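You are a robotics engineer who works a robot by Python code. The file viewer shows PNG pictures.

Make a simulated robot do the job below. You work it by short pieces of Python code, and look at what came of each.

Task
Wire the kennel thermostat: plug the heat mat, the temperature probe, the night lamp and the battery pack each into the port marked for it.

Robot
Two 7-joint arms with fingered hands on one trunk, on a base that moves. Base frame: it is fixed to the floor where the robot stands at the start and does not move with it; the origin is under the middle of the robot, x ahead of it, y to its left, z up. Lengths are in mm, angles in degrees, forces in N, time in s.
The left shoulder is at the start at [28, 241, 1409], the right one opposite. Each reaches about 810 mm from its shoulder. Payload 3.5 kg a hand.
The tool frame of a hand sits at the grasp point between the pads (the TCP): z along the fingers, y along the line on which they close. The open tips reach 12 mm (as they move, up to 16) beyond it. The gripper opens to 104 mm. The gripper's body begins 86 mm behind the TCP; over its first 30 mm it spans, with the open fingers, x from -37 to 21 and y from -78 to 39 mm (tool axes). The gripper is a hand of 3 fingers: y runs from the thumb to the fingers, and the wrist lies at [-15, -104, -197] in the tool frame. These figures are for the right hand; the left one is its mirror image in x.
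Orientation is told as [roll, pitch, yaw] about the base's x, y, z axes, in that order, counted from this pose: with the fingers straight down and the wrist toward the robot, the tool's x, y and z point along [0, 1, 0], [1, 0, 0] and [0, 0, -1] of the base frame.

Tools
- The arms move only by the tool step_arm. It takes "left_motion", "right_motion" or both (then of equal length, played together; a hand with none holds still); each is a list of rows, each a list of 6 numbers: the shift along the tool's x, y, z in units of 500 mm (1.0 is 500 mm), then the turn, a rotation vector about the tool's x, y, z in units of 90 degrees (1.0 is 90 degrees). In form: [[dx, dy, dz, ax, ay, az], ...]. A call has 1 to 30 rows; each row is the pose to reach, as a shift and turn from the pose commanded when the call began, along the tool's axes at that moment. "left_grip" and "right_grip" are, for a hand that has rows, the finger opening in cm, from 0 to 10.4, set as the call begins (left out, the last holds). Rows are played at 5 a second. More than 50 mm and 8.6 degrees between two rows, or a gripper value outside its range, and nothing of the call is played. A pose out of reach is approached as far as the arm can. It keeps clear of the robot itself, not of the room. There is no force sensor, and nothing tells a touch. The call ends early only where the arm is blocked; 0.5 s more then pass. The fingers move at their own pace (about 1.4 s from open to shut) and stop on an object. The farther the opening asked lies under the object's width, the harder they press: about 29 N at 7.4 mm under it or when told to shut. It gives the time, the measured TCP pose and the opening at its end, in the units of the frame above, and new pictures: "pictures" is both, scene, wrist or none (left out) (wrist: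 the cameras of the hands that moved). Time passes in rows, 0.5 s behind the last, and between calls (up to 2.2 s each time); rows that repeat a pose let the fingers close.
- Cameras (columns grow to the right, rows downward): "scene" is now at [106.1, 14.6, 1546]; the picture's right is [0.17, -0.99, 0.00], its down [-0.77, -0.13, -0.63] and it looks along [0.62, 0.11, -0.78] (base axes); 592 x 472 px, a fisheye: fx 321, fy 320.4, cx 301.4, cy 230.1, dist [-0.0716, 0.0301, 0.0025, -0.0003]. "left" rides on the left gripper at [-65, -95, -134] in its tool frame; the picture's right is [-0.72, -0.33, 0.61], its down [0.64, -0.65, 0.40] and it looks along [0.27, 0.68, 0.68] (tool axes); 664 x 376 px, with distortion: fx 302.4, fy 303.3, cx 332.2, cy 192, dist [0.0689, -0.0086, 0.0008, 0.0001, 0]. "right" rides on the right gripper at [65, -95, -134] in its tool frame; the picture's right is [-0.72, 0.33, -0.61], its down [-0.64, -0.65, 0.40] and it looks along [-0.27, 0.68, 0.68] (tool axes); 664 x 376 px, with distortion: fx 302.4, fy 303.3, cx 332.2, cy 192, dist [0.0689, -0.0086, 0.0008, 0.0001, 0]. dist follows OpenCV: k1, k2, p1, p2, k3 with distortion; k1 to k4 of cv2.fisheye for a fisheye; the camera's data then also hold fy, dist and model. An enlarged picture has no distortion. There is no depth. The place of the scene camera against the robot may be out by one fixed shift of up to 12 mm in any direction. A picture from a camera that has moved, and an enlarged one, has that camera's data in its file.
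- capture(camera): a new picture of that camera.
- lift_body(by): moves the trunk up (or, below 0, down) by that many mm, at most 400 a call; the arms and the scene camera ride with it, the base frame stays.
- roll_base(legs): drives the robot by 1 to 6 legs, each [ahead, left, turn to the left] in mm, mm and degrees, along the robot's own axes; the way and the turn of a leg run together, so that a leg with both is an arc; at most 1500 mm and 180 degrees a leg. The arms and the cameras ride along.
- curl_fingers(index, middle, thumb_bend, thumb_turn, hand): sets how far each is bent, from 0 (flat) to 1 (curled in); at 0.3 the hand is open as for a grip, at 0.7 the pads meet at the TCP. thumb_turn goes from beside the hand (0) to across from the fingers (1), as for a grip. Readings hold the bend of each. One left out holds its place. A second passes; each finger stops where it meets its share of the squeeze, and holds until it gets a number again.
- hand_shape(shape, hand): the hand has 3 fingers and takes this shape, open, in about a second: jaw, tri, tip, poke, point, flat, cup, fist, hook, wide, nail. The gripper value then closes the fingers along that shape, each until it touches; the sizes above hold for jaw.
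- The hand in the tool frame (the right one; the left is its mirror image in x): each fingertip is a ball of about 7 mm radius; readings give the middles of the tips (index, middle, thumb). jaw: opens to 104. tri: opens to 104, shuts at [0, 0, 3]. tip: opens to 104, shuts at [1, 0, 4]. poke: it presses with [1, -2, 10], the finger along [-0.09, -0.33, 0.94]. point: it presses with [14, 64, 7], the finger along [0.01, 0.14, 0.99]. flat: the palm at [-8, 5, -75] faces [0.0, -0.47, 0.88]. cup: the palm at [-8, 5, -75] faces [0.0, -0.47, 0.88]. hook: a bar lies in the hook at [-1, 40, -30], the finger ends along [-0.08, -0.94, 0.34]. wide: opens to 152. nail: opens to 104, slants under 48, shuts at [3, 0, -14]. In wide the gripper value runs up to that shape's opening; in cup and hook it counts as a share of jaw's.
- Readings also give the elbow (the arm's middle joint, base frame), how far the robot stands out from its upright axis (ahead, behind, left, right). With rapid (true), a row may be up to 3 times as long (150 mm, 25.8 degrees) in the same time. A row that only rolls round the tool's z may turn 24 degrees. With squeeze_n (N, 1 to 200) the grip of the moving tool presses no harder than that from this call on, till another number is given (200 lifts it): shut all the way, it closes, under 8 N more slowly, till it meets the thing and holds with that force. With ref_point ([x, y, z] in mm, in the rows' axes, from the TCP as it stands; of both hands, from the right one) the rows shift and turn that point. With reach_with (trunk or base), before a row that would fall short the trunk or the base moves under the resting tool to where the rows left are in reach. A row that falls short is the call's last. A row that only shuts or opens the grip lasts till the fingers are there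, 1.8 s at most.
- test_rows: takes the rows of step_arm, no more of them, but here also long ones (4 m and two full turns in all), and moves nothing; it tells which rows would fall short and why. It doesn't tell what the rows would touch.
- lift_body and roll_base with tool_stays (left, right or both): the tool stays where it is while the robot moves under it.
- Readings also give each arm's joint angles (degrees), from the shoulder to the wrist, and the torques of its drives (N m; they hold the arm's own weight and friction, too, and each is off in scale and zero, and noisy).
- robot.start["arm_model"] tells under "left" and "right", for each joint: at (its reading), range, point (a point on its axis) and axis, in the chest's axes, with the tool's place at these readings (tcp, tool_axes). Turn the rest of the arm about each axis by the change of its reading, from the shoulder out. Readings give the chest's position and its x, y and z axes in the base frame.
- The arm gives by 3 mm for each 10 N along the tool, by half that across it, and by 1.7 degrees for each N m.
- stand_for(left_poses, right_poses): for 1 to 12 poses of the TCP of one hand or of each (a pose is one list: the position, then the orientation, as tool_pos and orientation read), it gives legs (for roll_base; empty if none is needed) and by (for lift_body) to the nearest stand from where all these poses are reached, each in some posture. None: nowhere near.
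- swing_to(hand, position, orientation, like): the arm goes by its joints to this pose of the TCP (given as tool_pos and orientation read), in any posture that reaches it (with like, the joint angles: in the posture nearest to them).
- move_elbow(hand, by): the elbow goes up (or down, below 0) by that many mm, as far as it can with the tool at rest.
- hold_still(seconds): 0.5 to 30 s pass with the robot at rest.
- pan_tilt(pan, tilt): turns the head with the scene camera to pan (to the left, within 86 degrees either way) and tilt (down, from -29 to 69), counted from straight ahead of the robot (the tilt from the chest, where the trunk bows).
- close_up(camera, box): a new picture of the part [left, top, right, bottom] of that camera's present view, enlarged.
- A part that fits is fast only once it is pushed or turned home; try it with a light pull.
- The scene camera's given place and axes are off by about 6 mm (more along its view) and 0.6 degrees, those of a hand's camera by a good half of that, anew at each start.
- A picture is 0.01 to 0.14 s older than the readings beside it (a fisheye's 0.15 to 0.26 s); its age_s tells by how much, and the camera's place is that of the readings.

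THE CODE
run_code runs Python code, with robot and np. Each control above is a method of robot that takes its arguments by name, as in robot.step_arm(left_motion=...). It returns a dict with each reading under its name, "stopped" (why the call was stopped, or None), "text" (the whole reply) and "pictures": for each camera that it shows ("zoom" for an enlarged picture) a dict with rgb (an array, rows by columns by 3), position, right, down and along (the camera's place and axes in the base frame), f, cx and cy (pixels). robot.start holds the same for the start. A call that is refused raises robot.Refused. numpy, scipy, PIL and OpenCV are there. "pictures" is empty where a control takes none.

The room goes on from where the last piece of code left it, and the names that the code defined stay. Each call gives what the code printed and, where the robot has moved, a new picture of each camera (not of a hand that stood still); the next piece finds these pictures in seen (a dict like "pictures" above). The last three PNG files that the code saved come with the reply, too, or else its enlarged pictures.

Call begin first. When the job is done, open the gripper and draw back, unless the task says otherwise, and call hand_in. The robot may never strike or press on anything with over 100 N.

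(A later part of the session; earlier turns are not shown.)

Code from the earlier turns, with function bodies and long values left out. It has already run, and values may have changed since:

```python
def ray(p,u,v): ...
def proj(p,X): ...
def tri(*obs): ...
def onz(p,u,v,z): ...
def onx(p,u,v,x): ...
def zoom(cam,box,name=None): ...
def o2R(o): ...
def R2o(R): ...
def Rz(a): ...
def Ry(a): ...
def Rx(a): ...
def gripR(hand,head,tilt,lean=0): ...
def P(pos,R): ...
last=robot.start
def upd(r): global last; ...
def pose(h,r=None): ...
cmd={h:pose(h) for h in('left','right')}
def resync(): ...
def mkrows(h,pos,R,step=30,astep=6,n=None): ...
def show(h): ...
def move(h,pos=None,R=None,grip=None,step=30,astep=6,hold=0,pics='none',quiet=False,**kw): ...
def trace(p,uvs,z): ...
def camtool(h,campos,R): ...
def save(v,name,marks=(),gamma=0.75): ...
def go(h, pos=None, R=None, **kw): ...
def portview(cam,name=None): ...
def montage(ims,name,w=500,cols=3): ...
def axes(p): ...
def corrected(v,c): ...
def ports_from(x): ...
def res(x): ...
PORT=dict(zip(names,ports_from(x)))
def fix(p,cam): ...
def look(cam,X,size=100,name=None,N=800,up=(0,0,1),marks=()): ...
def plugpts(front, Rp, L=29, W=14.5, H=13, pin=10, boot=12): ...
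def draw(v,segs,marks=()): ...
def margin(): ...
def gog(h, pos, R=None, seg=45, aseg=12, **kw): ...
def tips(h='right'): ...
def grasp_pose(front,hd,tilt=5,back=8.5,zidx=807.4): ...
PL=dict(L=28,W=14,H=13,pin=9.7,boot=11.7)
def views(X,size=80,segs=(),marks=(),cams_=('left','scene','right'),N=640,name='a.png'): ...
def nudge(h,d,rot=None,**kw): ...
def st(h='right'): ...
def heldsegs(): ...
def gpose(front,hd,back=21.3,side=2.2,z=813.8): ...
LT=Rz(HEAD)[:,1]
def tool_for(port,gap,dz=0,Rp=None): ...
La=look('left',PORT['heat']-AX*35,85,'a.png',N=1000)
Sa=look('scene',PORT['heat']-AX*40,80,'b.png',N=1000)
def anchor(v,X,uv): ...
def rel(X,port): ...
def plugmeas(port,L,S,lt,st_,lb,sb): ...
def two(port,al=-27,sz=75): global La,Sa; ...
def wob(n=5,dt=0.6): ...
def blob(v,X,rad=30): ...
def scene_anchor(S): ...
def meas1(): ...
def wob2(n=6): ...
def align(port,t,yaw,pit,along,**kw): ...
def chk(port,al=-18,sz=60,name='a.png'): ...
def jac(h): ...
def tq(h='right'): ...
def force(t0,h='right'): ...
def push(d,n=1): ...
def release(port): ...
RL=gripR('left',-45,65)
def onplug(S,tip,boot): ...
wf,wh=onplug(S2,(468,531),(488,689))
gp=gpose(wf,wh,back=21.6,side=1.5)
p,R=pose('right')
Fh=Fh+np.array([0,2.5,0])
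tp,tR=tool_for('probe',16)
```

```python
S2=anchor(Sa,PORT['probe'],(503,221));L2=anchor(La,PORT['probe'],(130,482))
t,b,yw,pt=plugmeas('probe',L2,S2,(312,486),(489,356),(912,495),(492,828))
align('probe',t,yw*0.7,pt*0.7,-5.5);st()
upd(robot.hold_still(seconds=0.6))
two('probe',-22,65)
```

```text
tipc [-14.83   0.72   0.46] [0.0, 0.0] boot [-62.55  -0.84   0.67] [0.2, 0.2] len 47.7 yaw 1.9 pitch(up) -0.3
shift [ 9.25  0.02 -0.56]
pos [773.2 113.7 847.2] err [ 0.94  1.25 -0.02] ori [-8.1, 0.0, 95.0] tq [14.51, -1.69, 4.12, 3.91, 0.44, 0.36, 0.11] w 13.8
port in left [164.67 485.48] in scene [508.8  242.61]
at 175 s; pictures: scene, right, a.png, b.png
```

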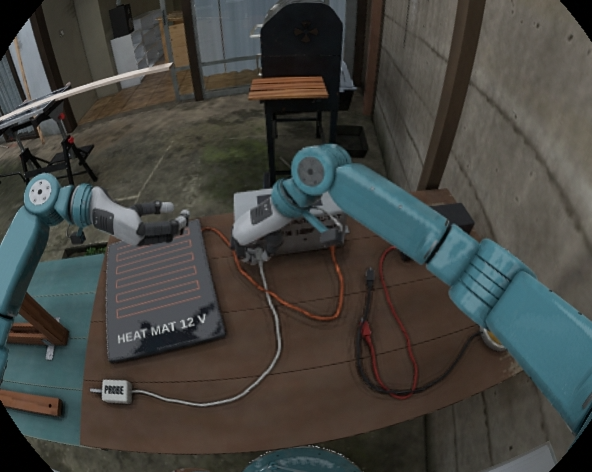

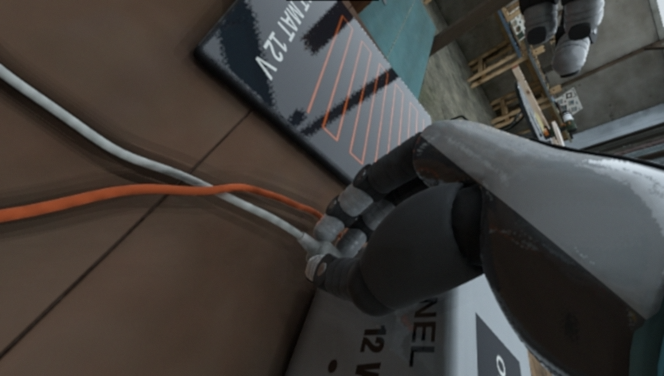

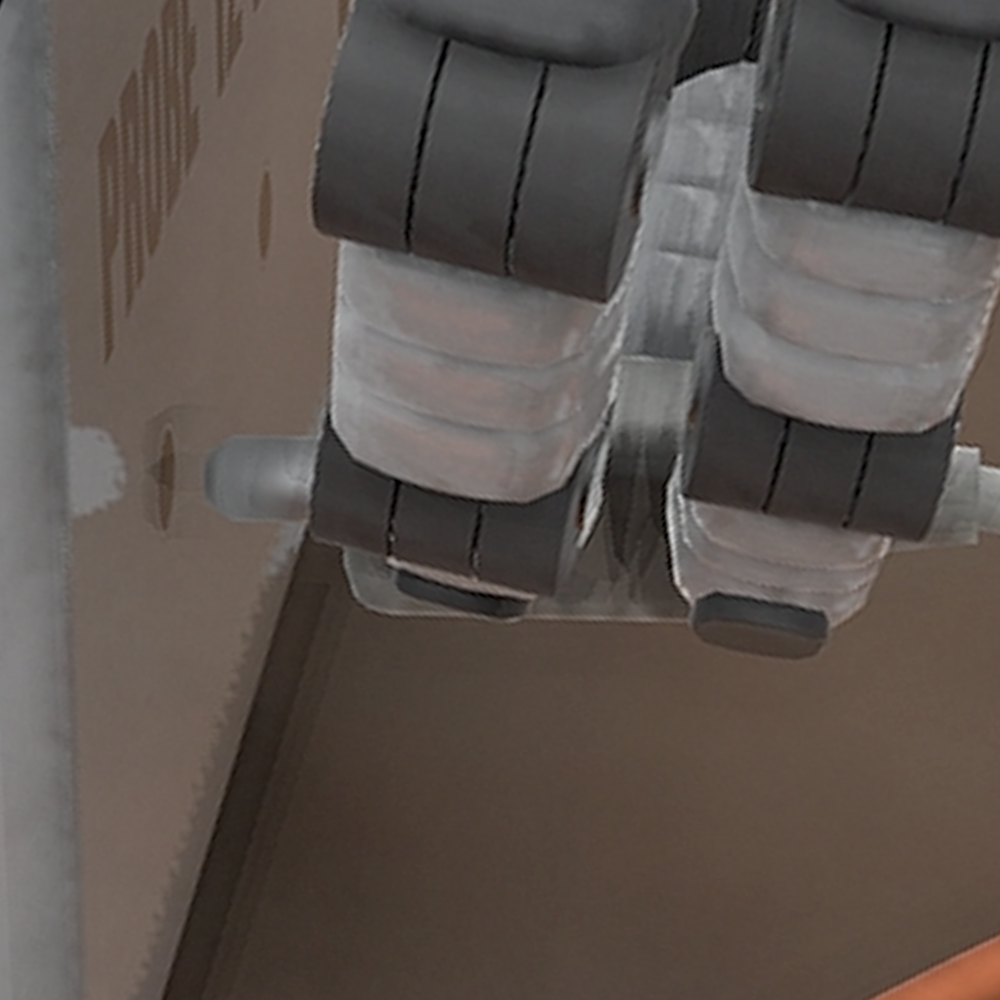

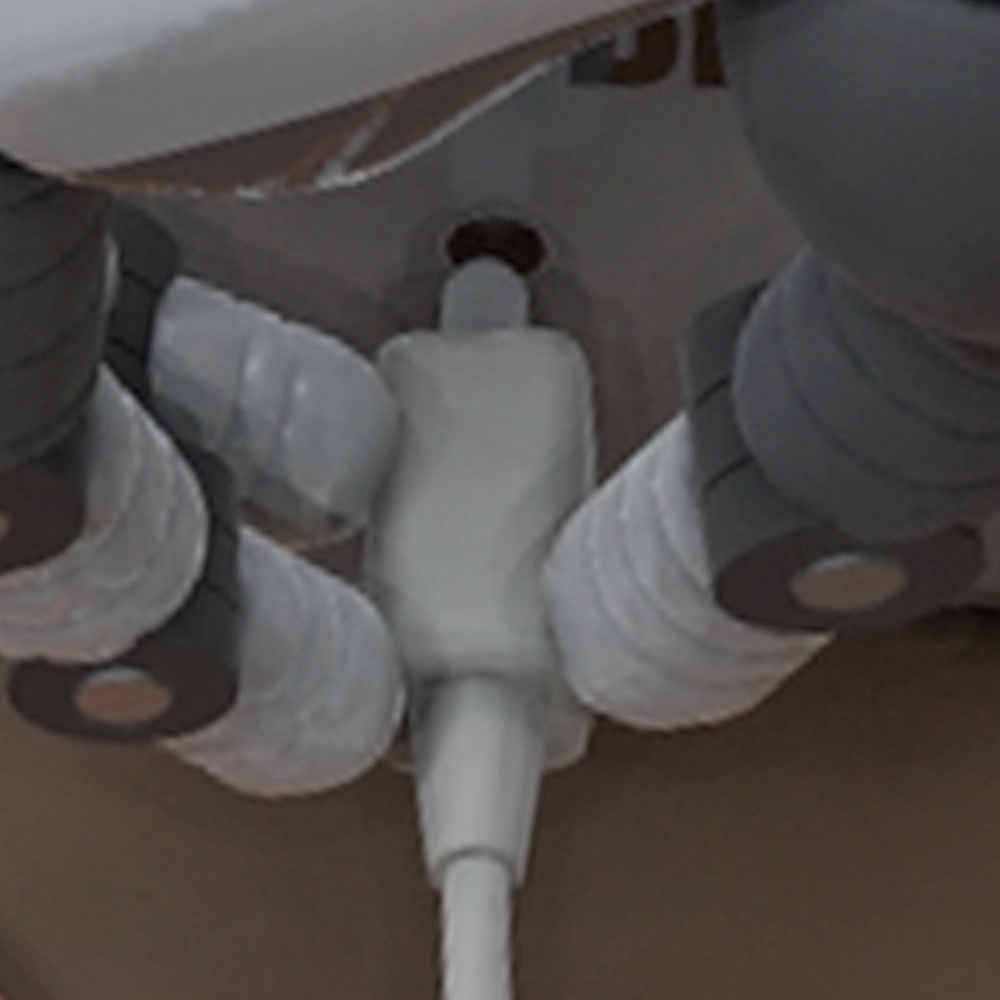

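```python
S2=anchor(Sa,PORT['probe'],(496,248));L2=anchor(La,PORT['probe'],(167,478))
t,b,yw,pt=plugmeas('probe',L2,S2,(246,478),(485,301),(978,495),(476,873))
T0=tq()
align('probe',t,0,0,-3.5);st();T0=(T0+tq())/2
push(2,3)
W=chk('probe')
```

```text
tipc [-5.25  0.6   0.59] [0.1, 0.1] boot [-52.77  -0.18   1.14] [0.0, 0.0] len 47.5 yaw 0.9 pitch(up) -0.7
shift [ 1.75 -0.6  -0.59]
pos [775.1 113.3 848. ] err [1.03 1.26 1.36] ori [-8.1, 0.0, 95.0] tq [14.73, -1.92, 4.16, 3.74, 0.44, 0.36, 0.14] w 13.8
cmd -34.2 at [-34.36  -1.89   7.82] F [ 0.69 -0.34  0.33] w 13.6
cmd -32.2 at [-33.16  -2.83   8.22] F [ 2.04 -0.47  0.67] w 13.6
cmd -30.2 at [-31.3   -1.53   8.82] F [ 3.8  -0.8   0.24] w 13.6
at 178 s; pictures: scene, right, a.png
```

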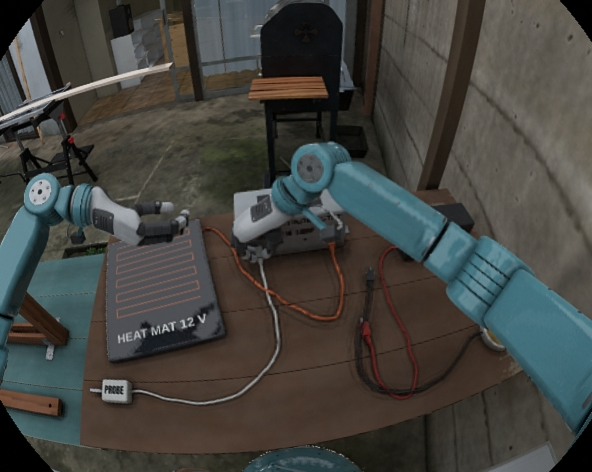

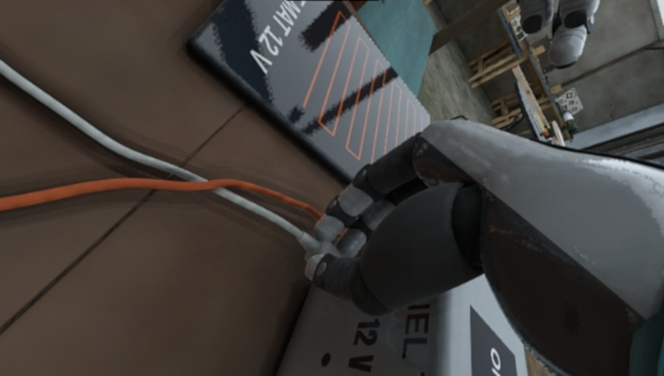

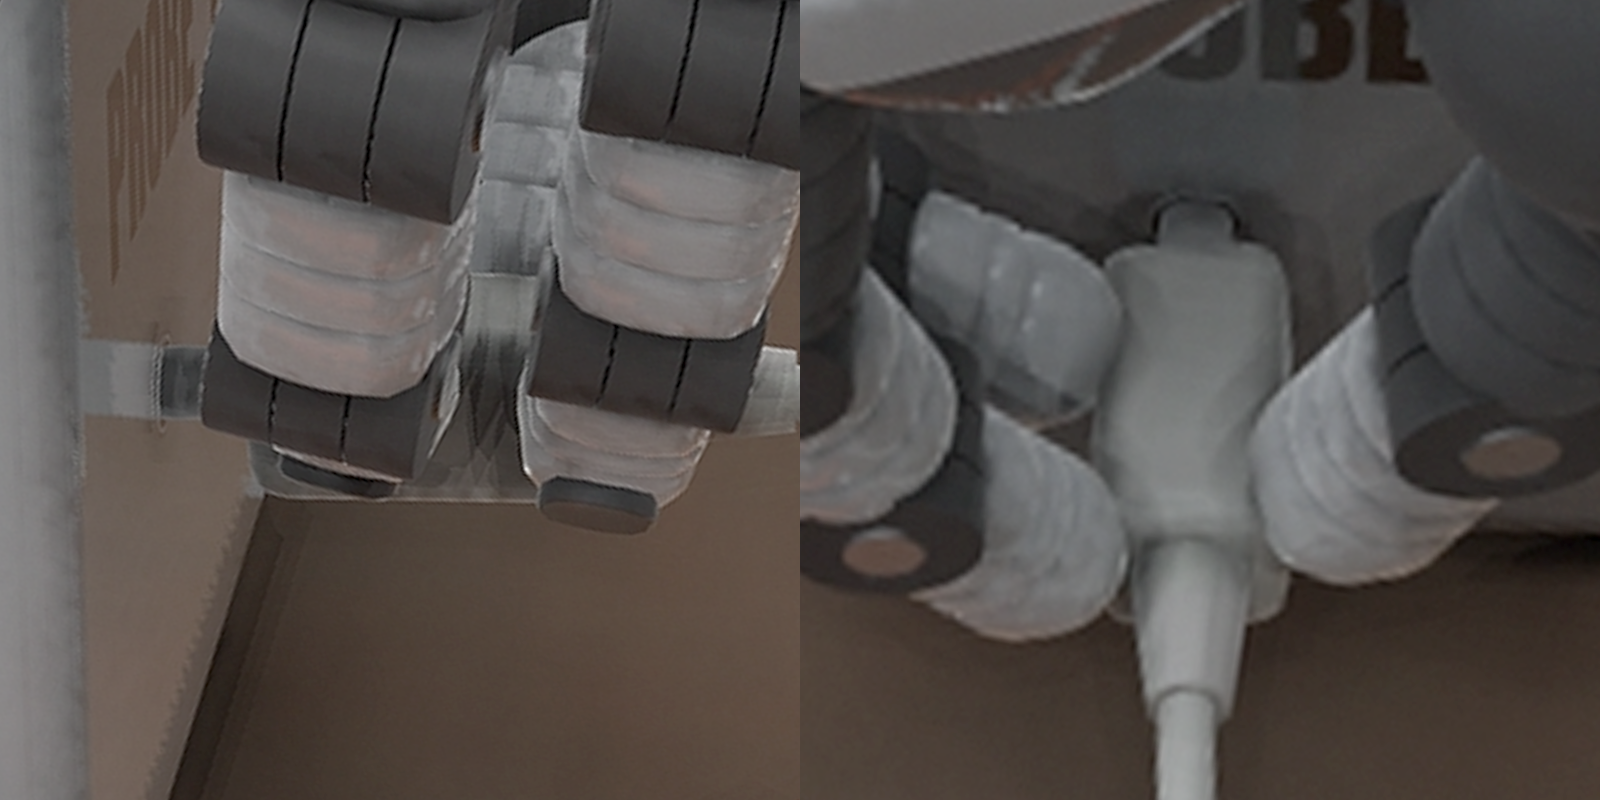

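```python
push(2,6)
W=chk('probe')
```

```text
cmd -28.2 at [-29.36  -2.15   7.52] F [ 5.66 -0.38  0.25] w 14.7
cmd -26.2 at [-28.94  -1.09   8.62] F [ 7.58 -0.56 -0.25] w 14.7
cmd -24.2 at [-27.27  -1.47   9.02] F [ 9.39 -1.51 -0.23] w 14.8
cmd -22.2 at [-24.46  -2.39   8.32] F [ 8.3  -1.18 -0.83] w 13.9
cmd -20.2 at [-24.37  -1.6    8.92] F [ 9.36 -0.99 -0.5 ] w 13.6
cmd -18.2 at [-22.51  -0.3    9.82] F [13.29 -0.6  -0.72] w 13.6
at 183 s; pictures: scene, right, a.png
```

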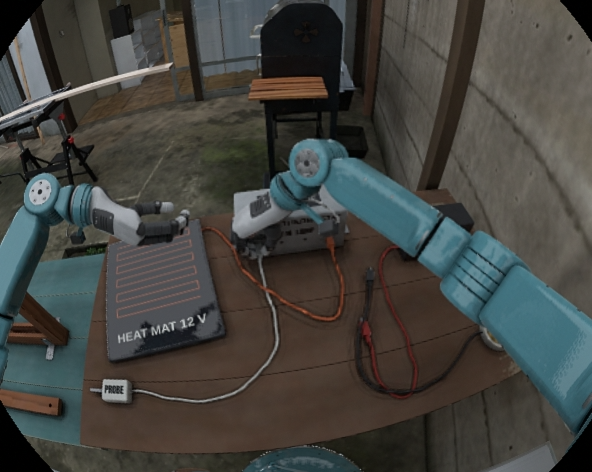

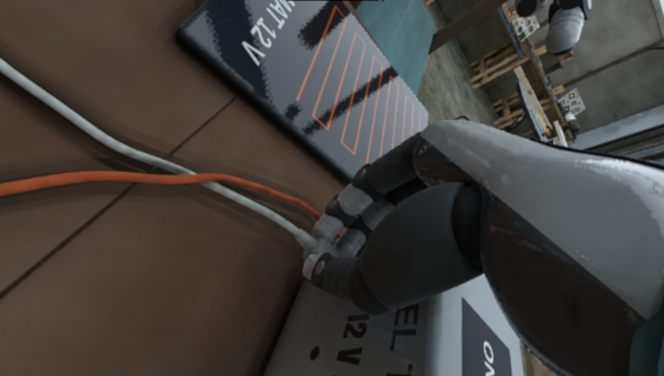

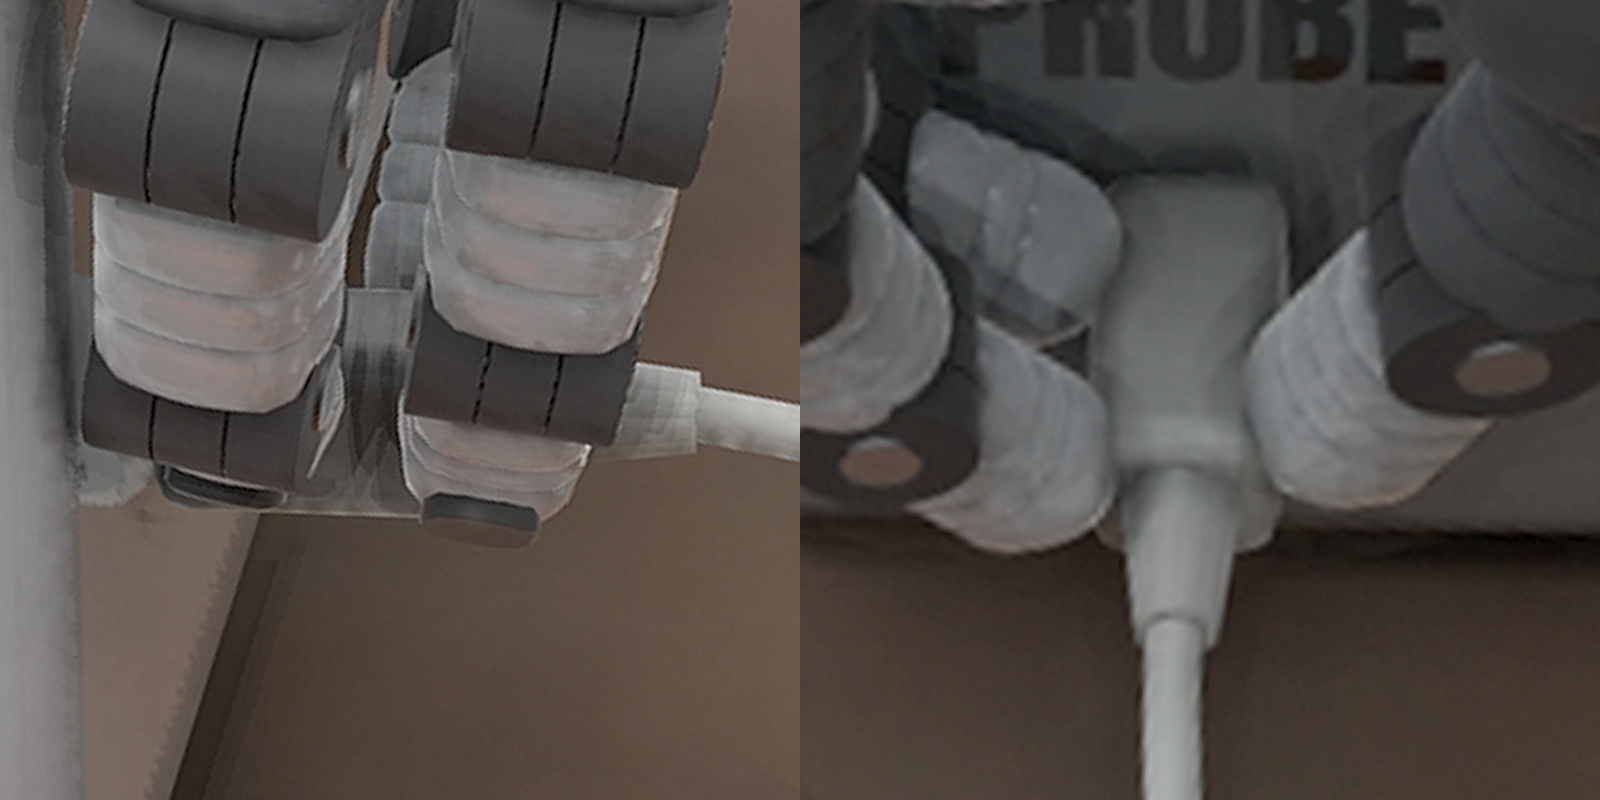

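```python
push(1.5,1)
push(-4,2);push(-1.3,2)
W=chk('probe',name='b.png')
```

```text
cmd -16.7 at [-22.    -1.16   8.12] F [16.1  -0.15 -1.01] w 13.5
cmd -20.7 at [-23.77  -1.66   7.32] F [ 8.06 -1.46 -0.49] w 12.7
cmd -24.7 at [-24.69  -1.76   8.02] F [ 1.11 -1.73  1.65] w 12.6
cmd -26.0 at [-25.04  -2.23   7.92] F [ 0.28 -1.87  1.47] w 12.6
cmd -27.3 at [-26.18  -2.5    7.42] F [-2.1  -0.69  0.25] w 13.4
at 187 s; pictures: scene, b.png
```

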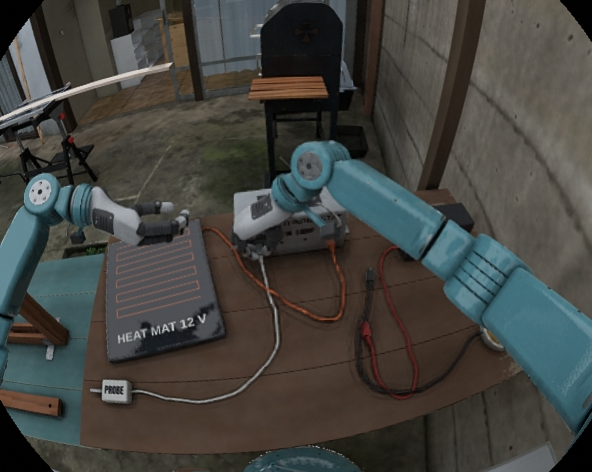

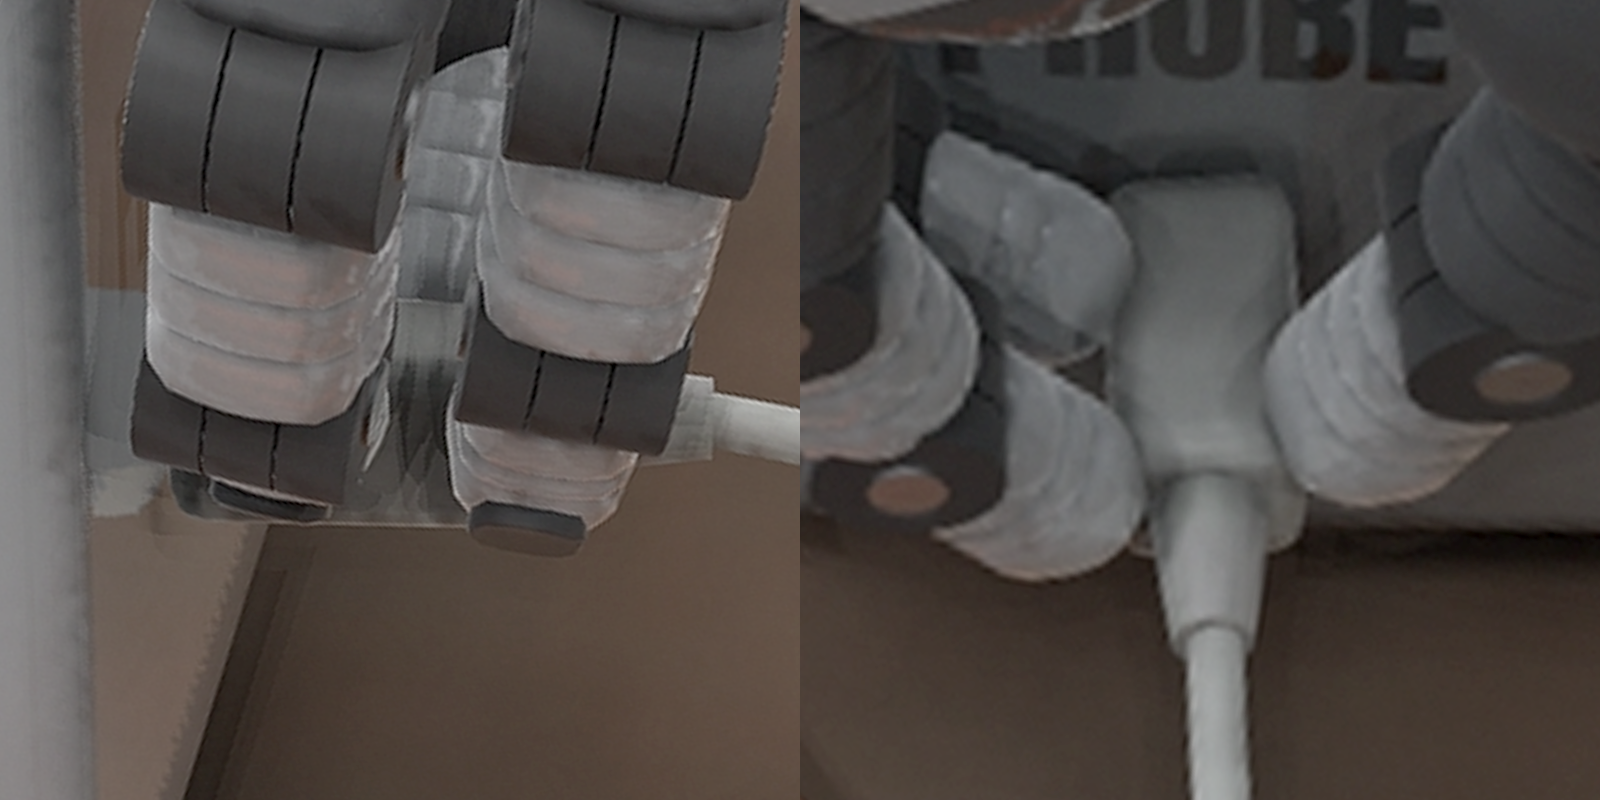

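```python
nudge('right',LT*0.8,quiet=True)
push(4.5,2)
W=chk('probe',name='b.png')
push(-6,1)
release('probe')
W=chk('probe',-20,70)
```

```text
cmd -22.8 at [-23.69  -1.87   8.02] F [ 5.6   1.84 -1.1 ] w 13.5
cmd -18.3 at [-22.94  -0.55   8.32] F [10.43  0.33 -0.3 ] w 13.8
cmd -24.3 at [-23.87  -1.65   7.72] F [ 2.64 -0.06  1.34] w 14.4
pos [785.5 114.9 849.5] err [-0.3   0.74  2.86] ori [-8.3, 0.0, 95.1] tq [14.73, -1.62, 3.91, 3.64, 0.45, 0.33, 0.09] w 24.8
pos [746.3 108.7 903.4] err [ 0.25 -1.01  1.76] ori [-8.4, 0.0, 95.0] tq [14.47, -1.18, 4.85, 2.81, 0.42, 0.33, 0.05] w 25.2
at 197 s; pictures: scene, right, b.png, a.png
```

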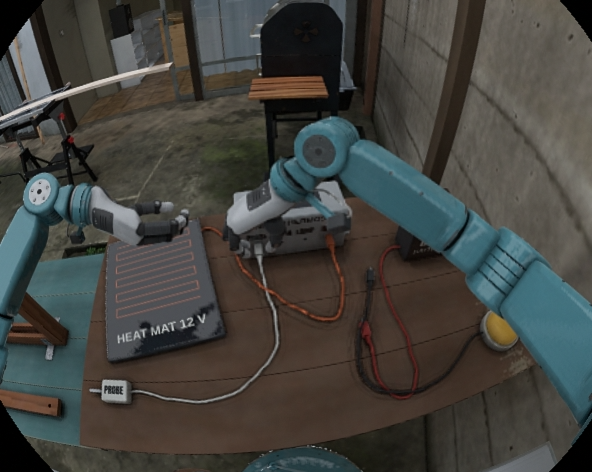

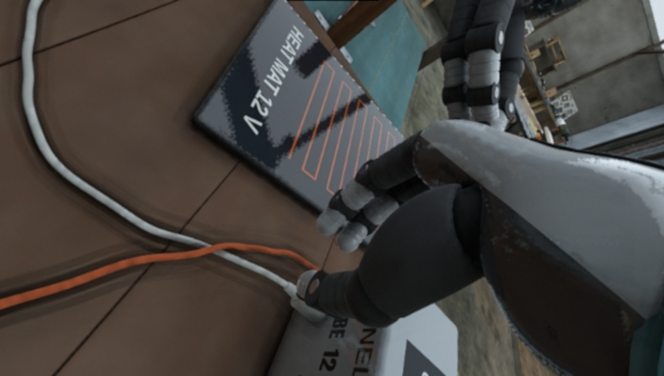

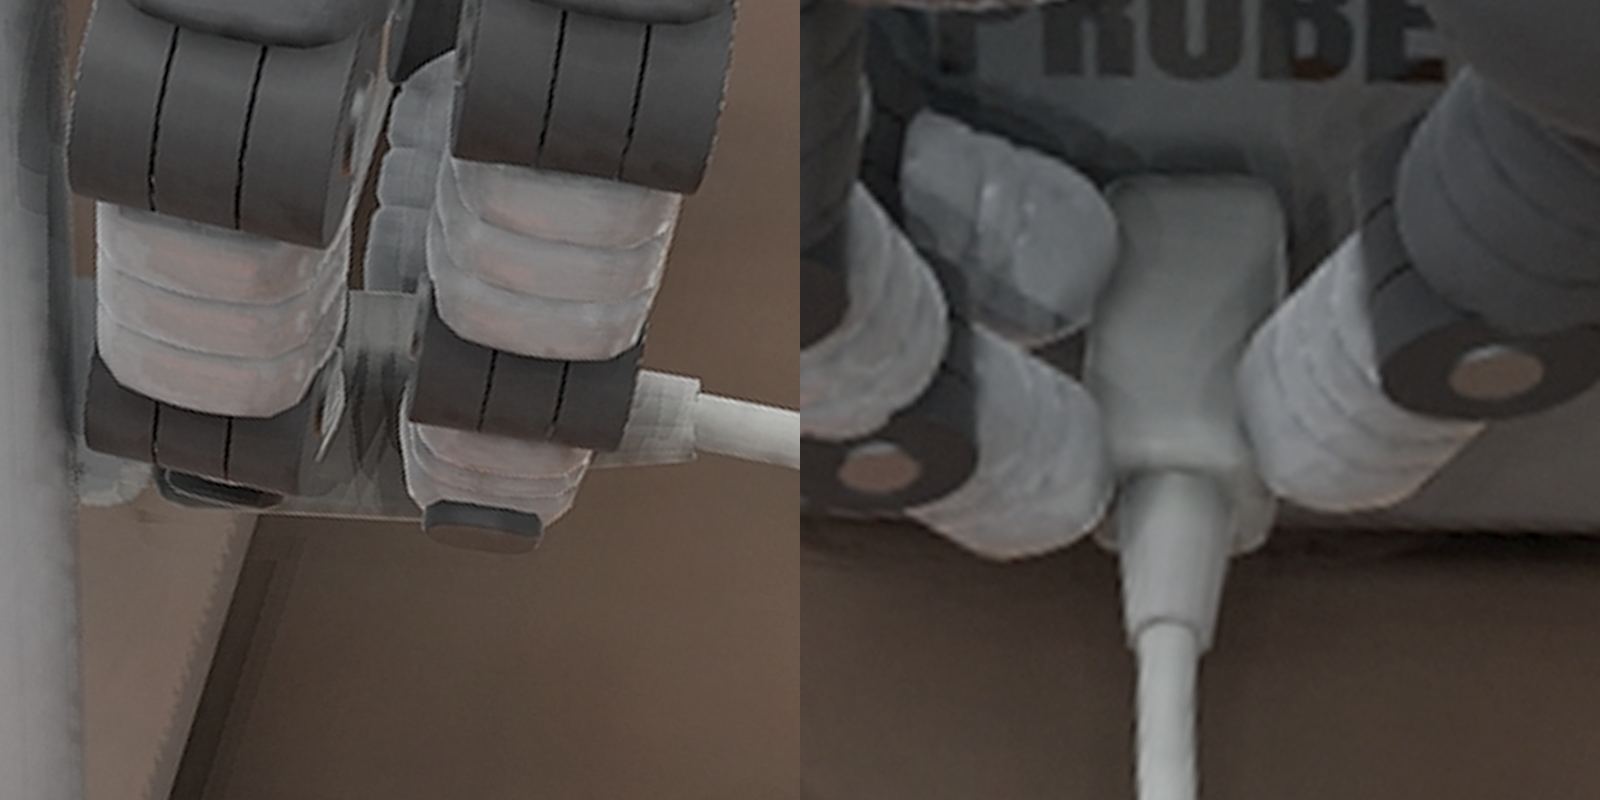

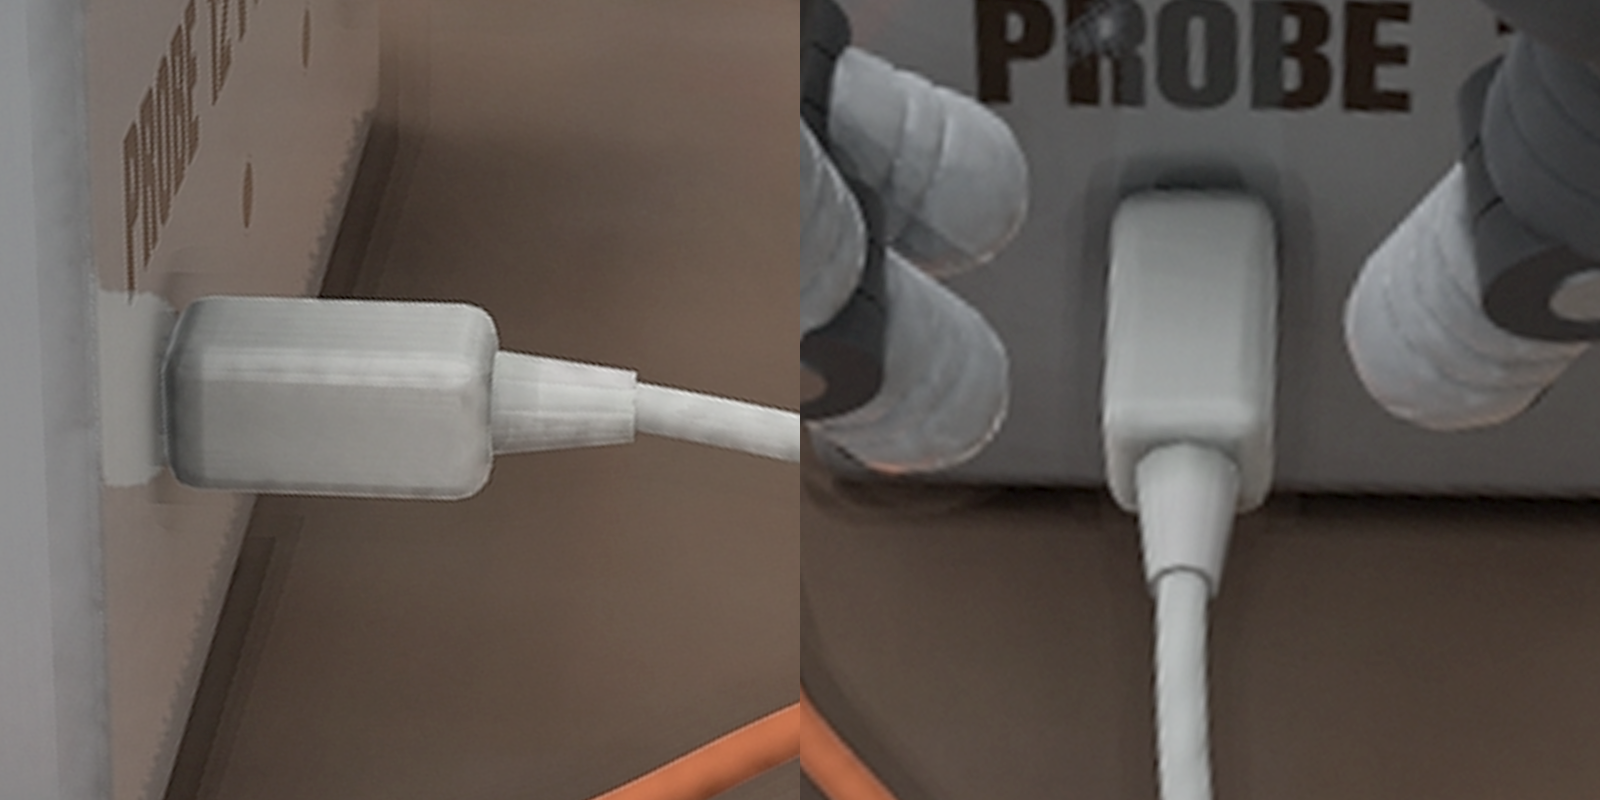

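```python
r=upd(robot.lift_body(by=50,tool_stays='both'));upd(robot.hold_still(seconds=1));resync();show('right')
Sb=look('scene',[740,-90,806],80,'b.png',N=1000)
gog('right',[735,-60,900],gripR('right',-5,8),grip=2.5)
go('left',camtool('left',[715,340,975],RL),RL)
La=look('left',[740,-90,806],80,'a.png',N=1000)
Ra=look('right',[740,-90,806],80,'c.png',N=1000)
Sb=look('scene',[740,-90,806],80,'b.png',N=1000)
```

```text
right [747.2, 110.0, 902.3] [-8.3, 0.0, 95.1] w 25.2 J [62.4, 10.3, -60.1, 74.5, 72.0, -67.8, -48.3] elb [550.4, -202.8, 1070.6] out [561.0, 240.0, 507.0, 345.0]
right [732.2, -59.9, 901.1] [-7.9, 0.0, 84.8] w 25.2 J [52.7, 37.1, -51.1, 94.8, 77.2, -68.2, -46.7] elb [490.5, -332.1, 1064.6] out [558.0, 240.0, 507.0, 482.0]
  err [-2.8  0.1  1.1] 0.22
  wall margin 39
left [753.5, 167.8, 977.8] [65.3, 0.4, -135.3] w 29.7 J [40.5, 37.2, -34.5, 92.9, 108.6, -63.3, -139.1] elb [455.3, 479.7, 1036.4] out [547.0, 240.0, 487.0, 482.0]
  err [0.38 0.27 0.52] 0.58
at 204 s; pictures: scene, right, left, a.png, c.png, b.png
```

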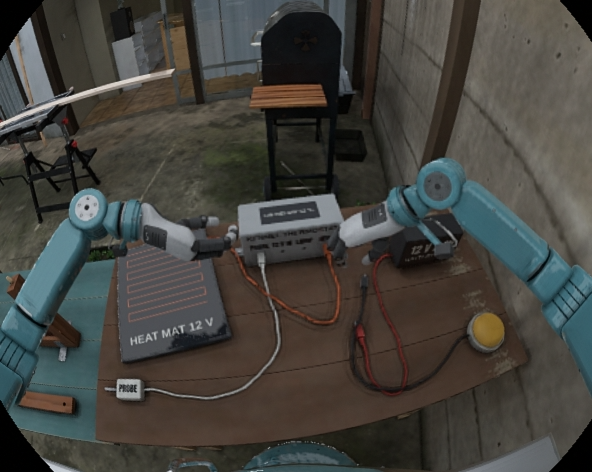

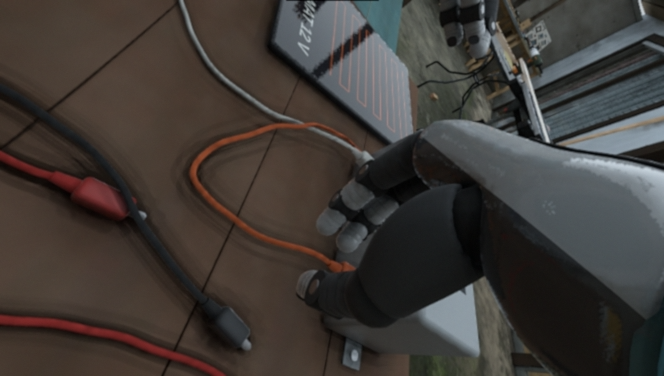

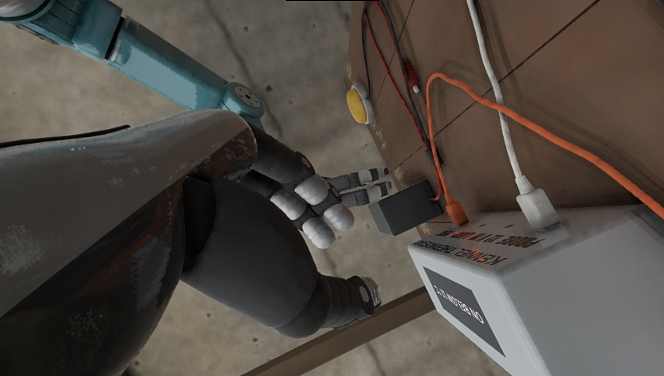

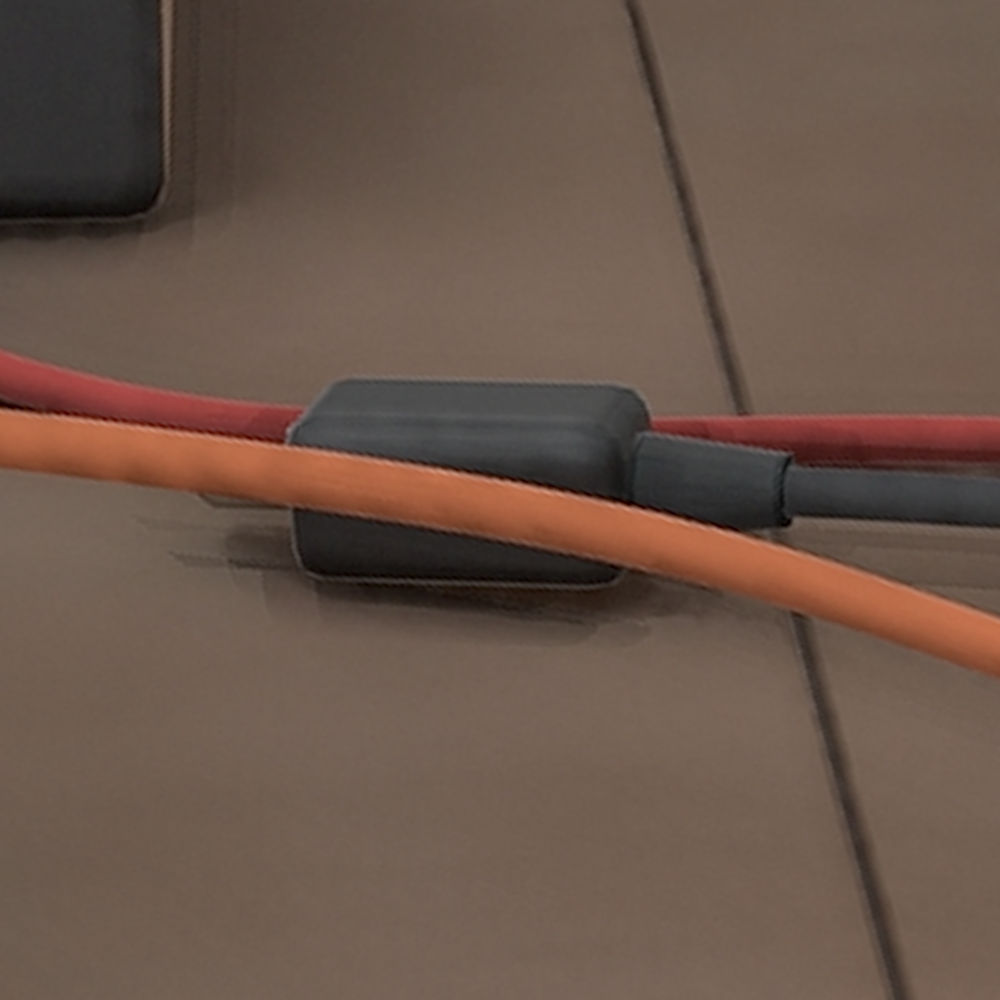

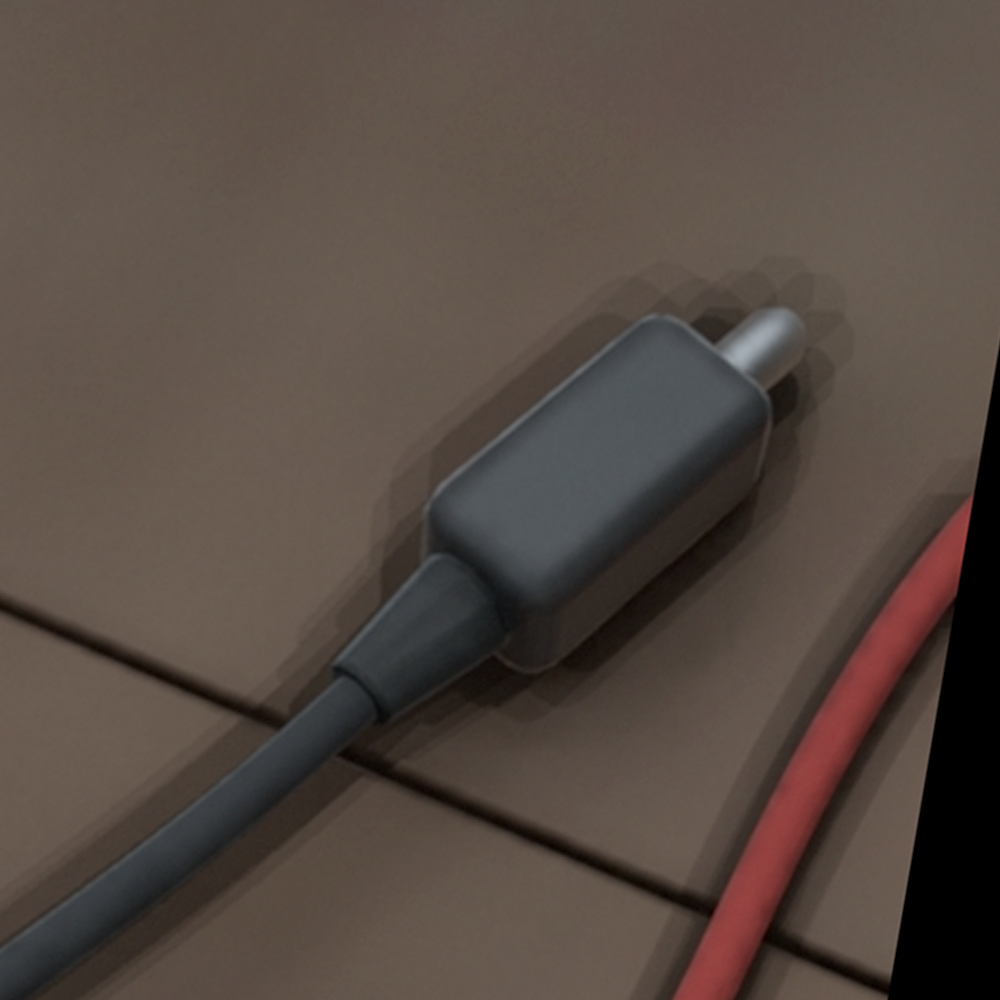

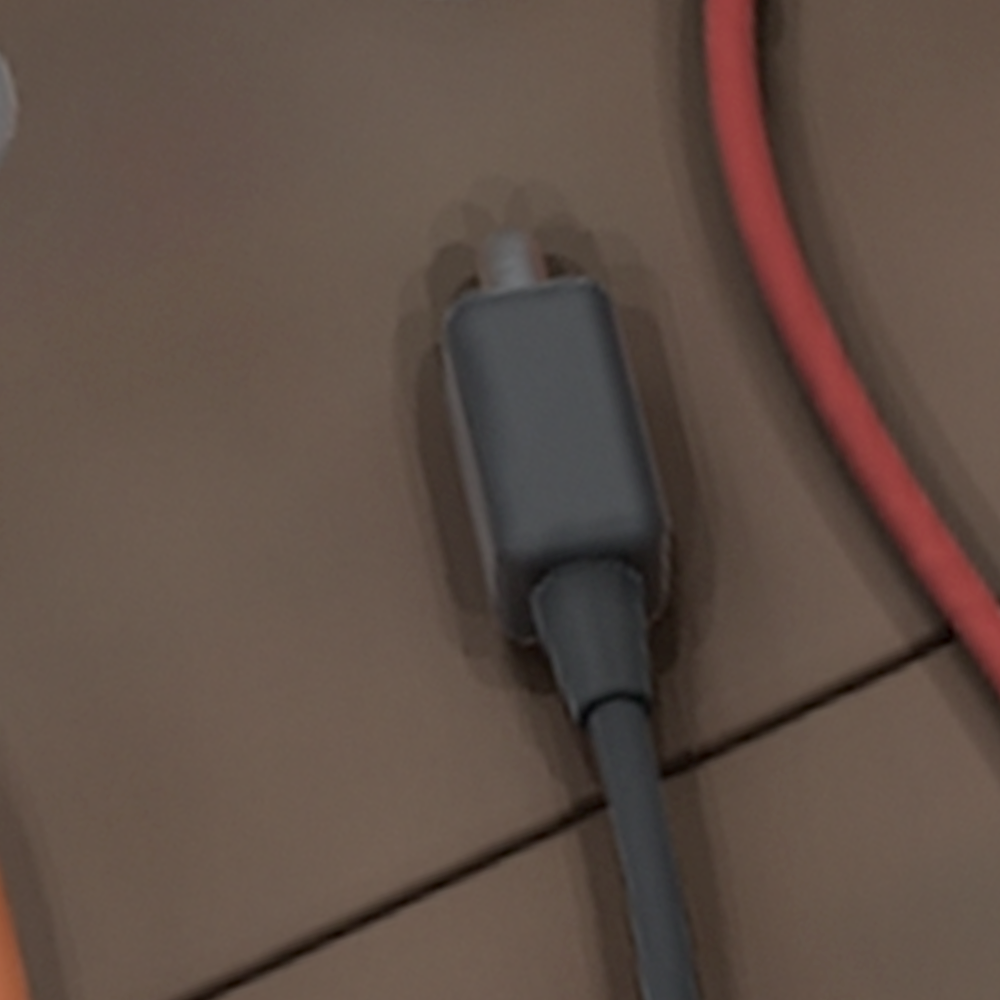

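```python
S2=scene_anchor(Sb)
bf,bh=onplug(S2,(511,261),(617,714));print(onplug(Ra,(781,334),(358,692)))
r=upd(robot.move_elbow(hand='right',by=-45));resync();show('right');print(margin())
gR=gripR('right',bh,8);gp=gpose(bf,bh,back=21.0,side=1.0)
gog('right',gp+[0,0,45],gR,seg=20)
gog('right',gp+[0,0,8],gR,seg=20,step=8,hold=1);st()
W=views(gp+[0,0,-5],60,plugpts(bf,Rz(bh),**PL),tips())
```

```text
scene 12v [-0.69  0.64] mm
  scene lamp [-0.68  0.61] mm
front [755.35 -99.7  805.9 ] hd -12.583809228114347 len 44.92325133933799
front [757.85 -99.7  805.9 ] hd -15.1965151169772 len 46.9631609260765
(array([757.85, -99.7 , 805.9 ]), np.float64(-15.1965151169772))
right [732.1, -59.1, 900.8] [-7.7, -0.1, 84.9] w 25.2 J [44.1, 29.5, -36.0, 94.5, 68.7, -78.7, -50.3] elb [481.0, -305.3, 1028.8] out [547.0, 240.0, 487.0, 450.0]
70.80000000000001
right [736.7, -95.3, 858.2] [-8.3, 0.0, 77.7] w 25.2 J [38.0, 32.7, -34.1, 92.7, 66.2, -71.5, -51.0] elb [455.3, -316.5, 1017.4] out [547.0, 240.0, 487.0, 467.0]
  err [ 1.62 -1.15 -0.6 ] 0.41
  wall margin 54
right [735.2, -93.7, 822.1] [-7.7, 0.1, 77.3] w 25.2 J [35.9, 31.0, -35.3, 88.1, 65.0, -67.5, -54.3] elb [445.6, -310.7, 1008.1] out [547.0, 240.0, 487.0, 458.0]
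  err [0.12 0.45 0.3 ] 0.34
  wall margin 63
pos [735.2 -93.7 822.1] err [0.12 0.45 0.3 ] ori [-7.7, 0.1, 77.3] tq [10.8, 2.47, 3.85, 4.08, 0.45, 0.36, 0.09] w 25.2
at 209 s; pictures: scene, right, a.png
```

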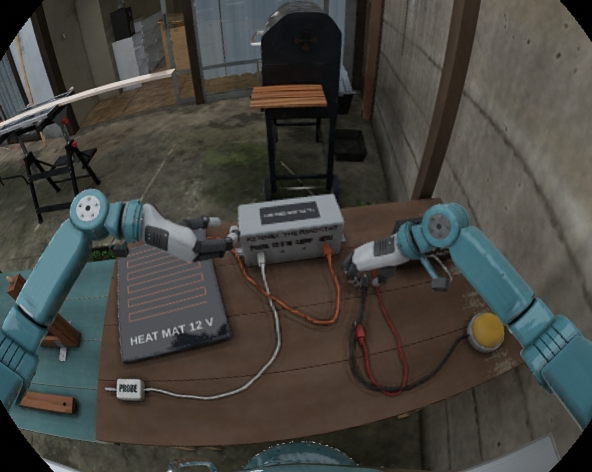

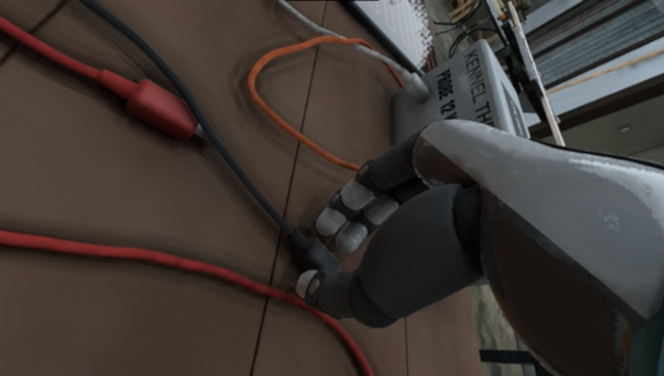

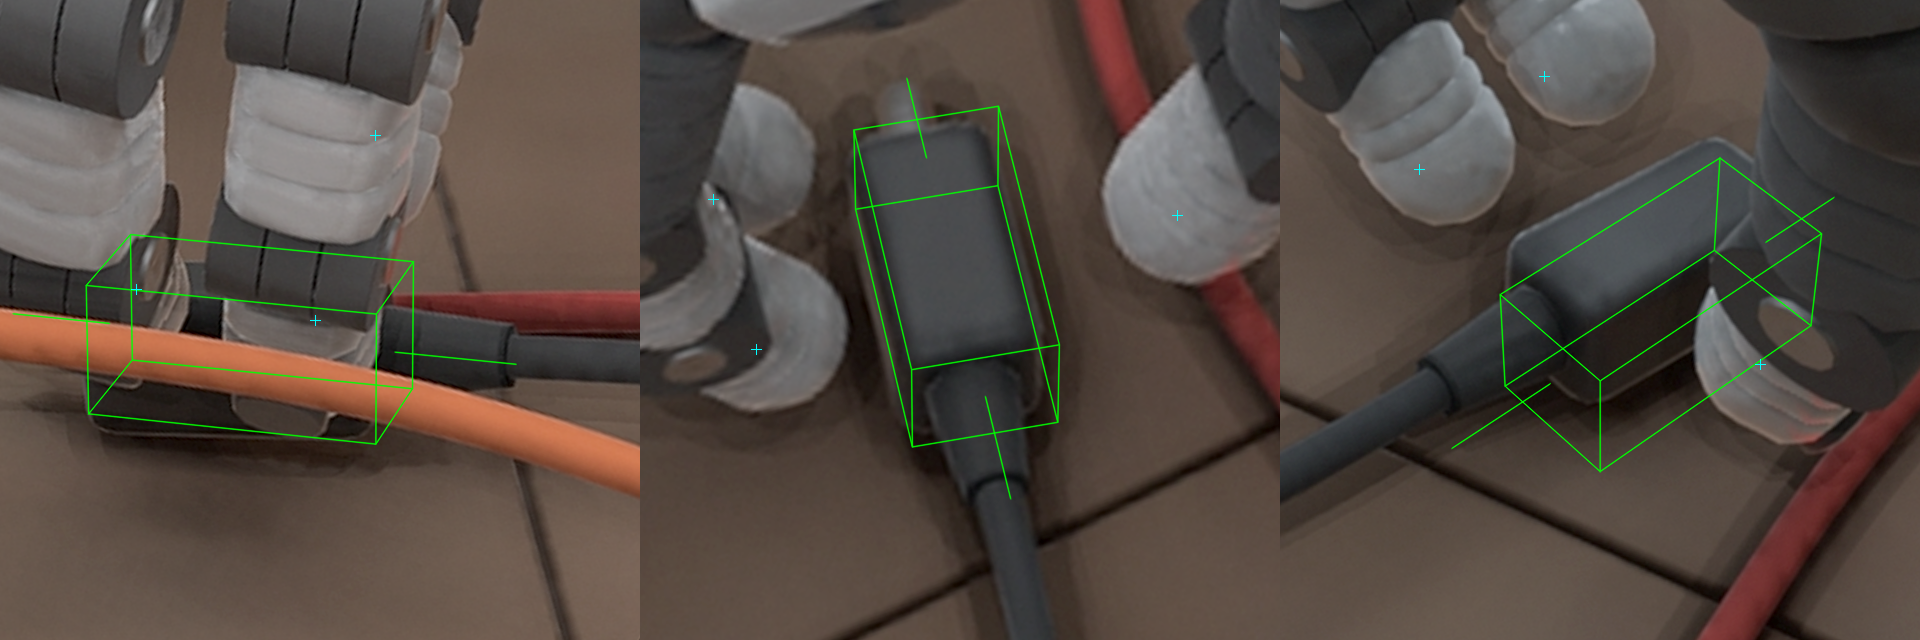

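```python
nudge('right',Rz(bh)@[-2.5,2.0,0],quiet=True)
nudge('right',[0,0,-6.5],step=3,hold=2,quiet=True);st()
nudge('right',[0,0,-1.5],hold=1,quiet=True);st()
W=views(gp+[0,0,-5],60,plugpts(bf,Rz(bh),**PL),tips())
```

```text
pos [735.4 -90.5 817.3] err [2.33 1.15 2.  ] ori [-7.7, 0.0, 77.3] tq [11.37, 2.72, 3.84, 4.3, 0.42, 0.32, 0.14] w 25.2
pos [734.4 -90.8 816.1] err [1.33 0.85 2.3 ] ori [-8.0, -0.1, 77.2] tq [10.74, 2.54, 3.76, 4.14, 0.44, 0.34, 0.1] w 25.2
at 211 s; pictures: scene, right, a.png
```

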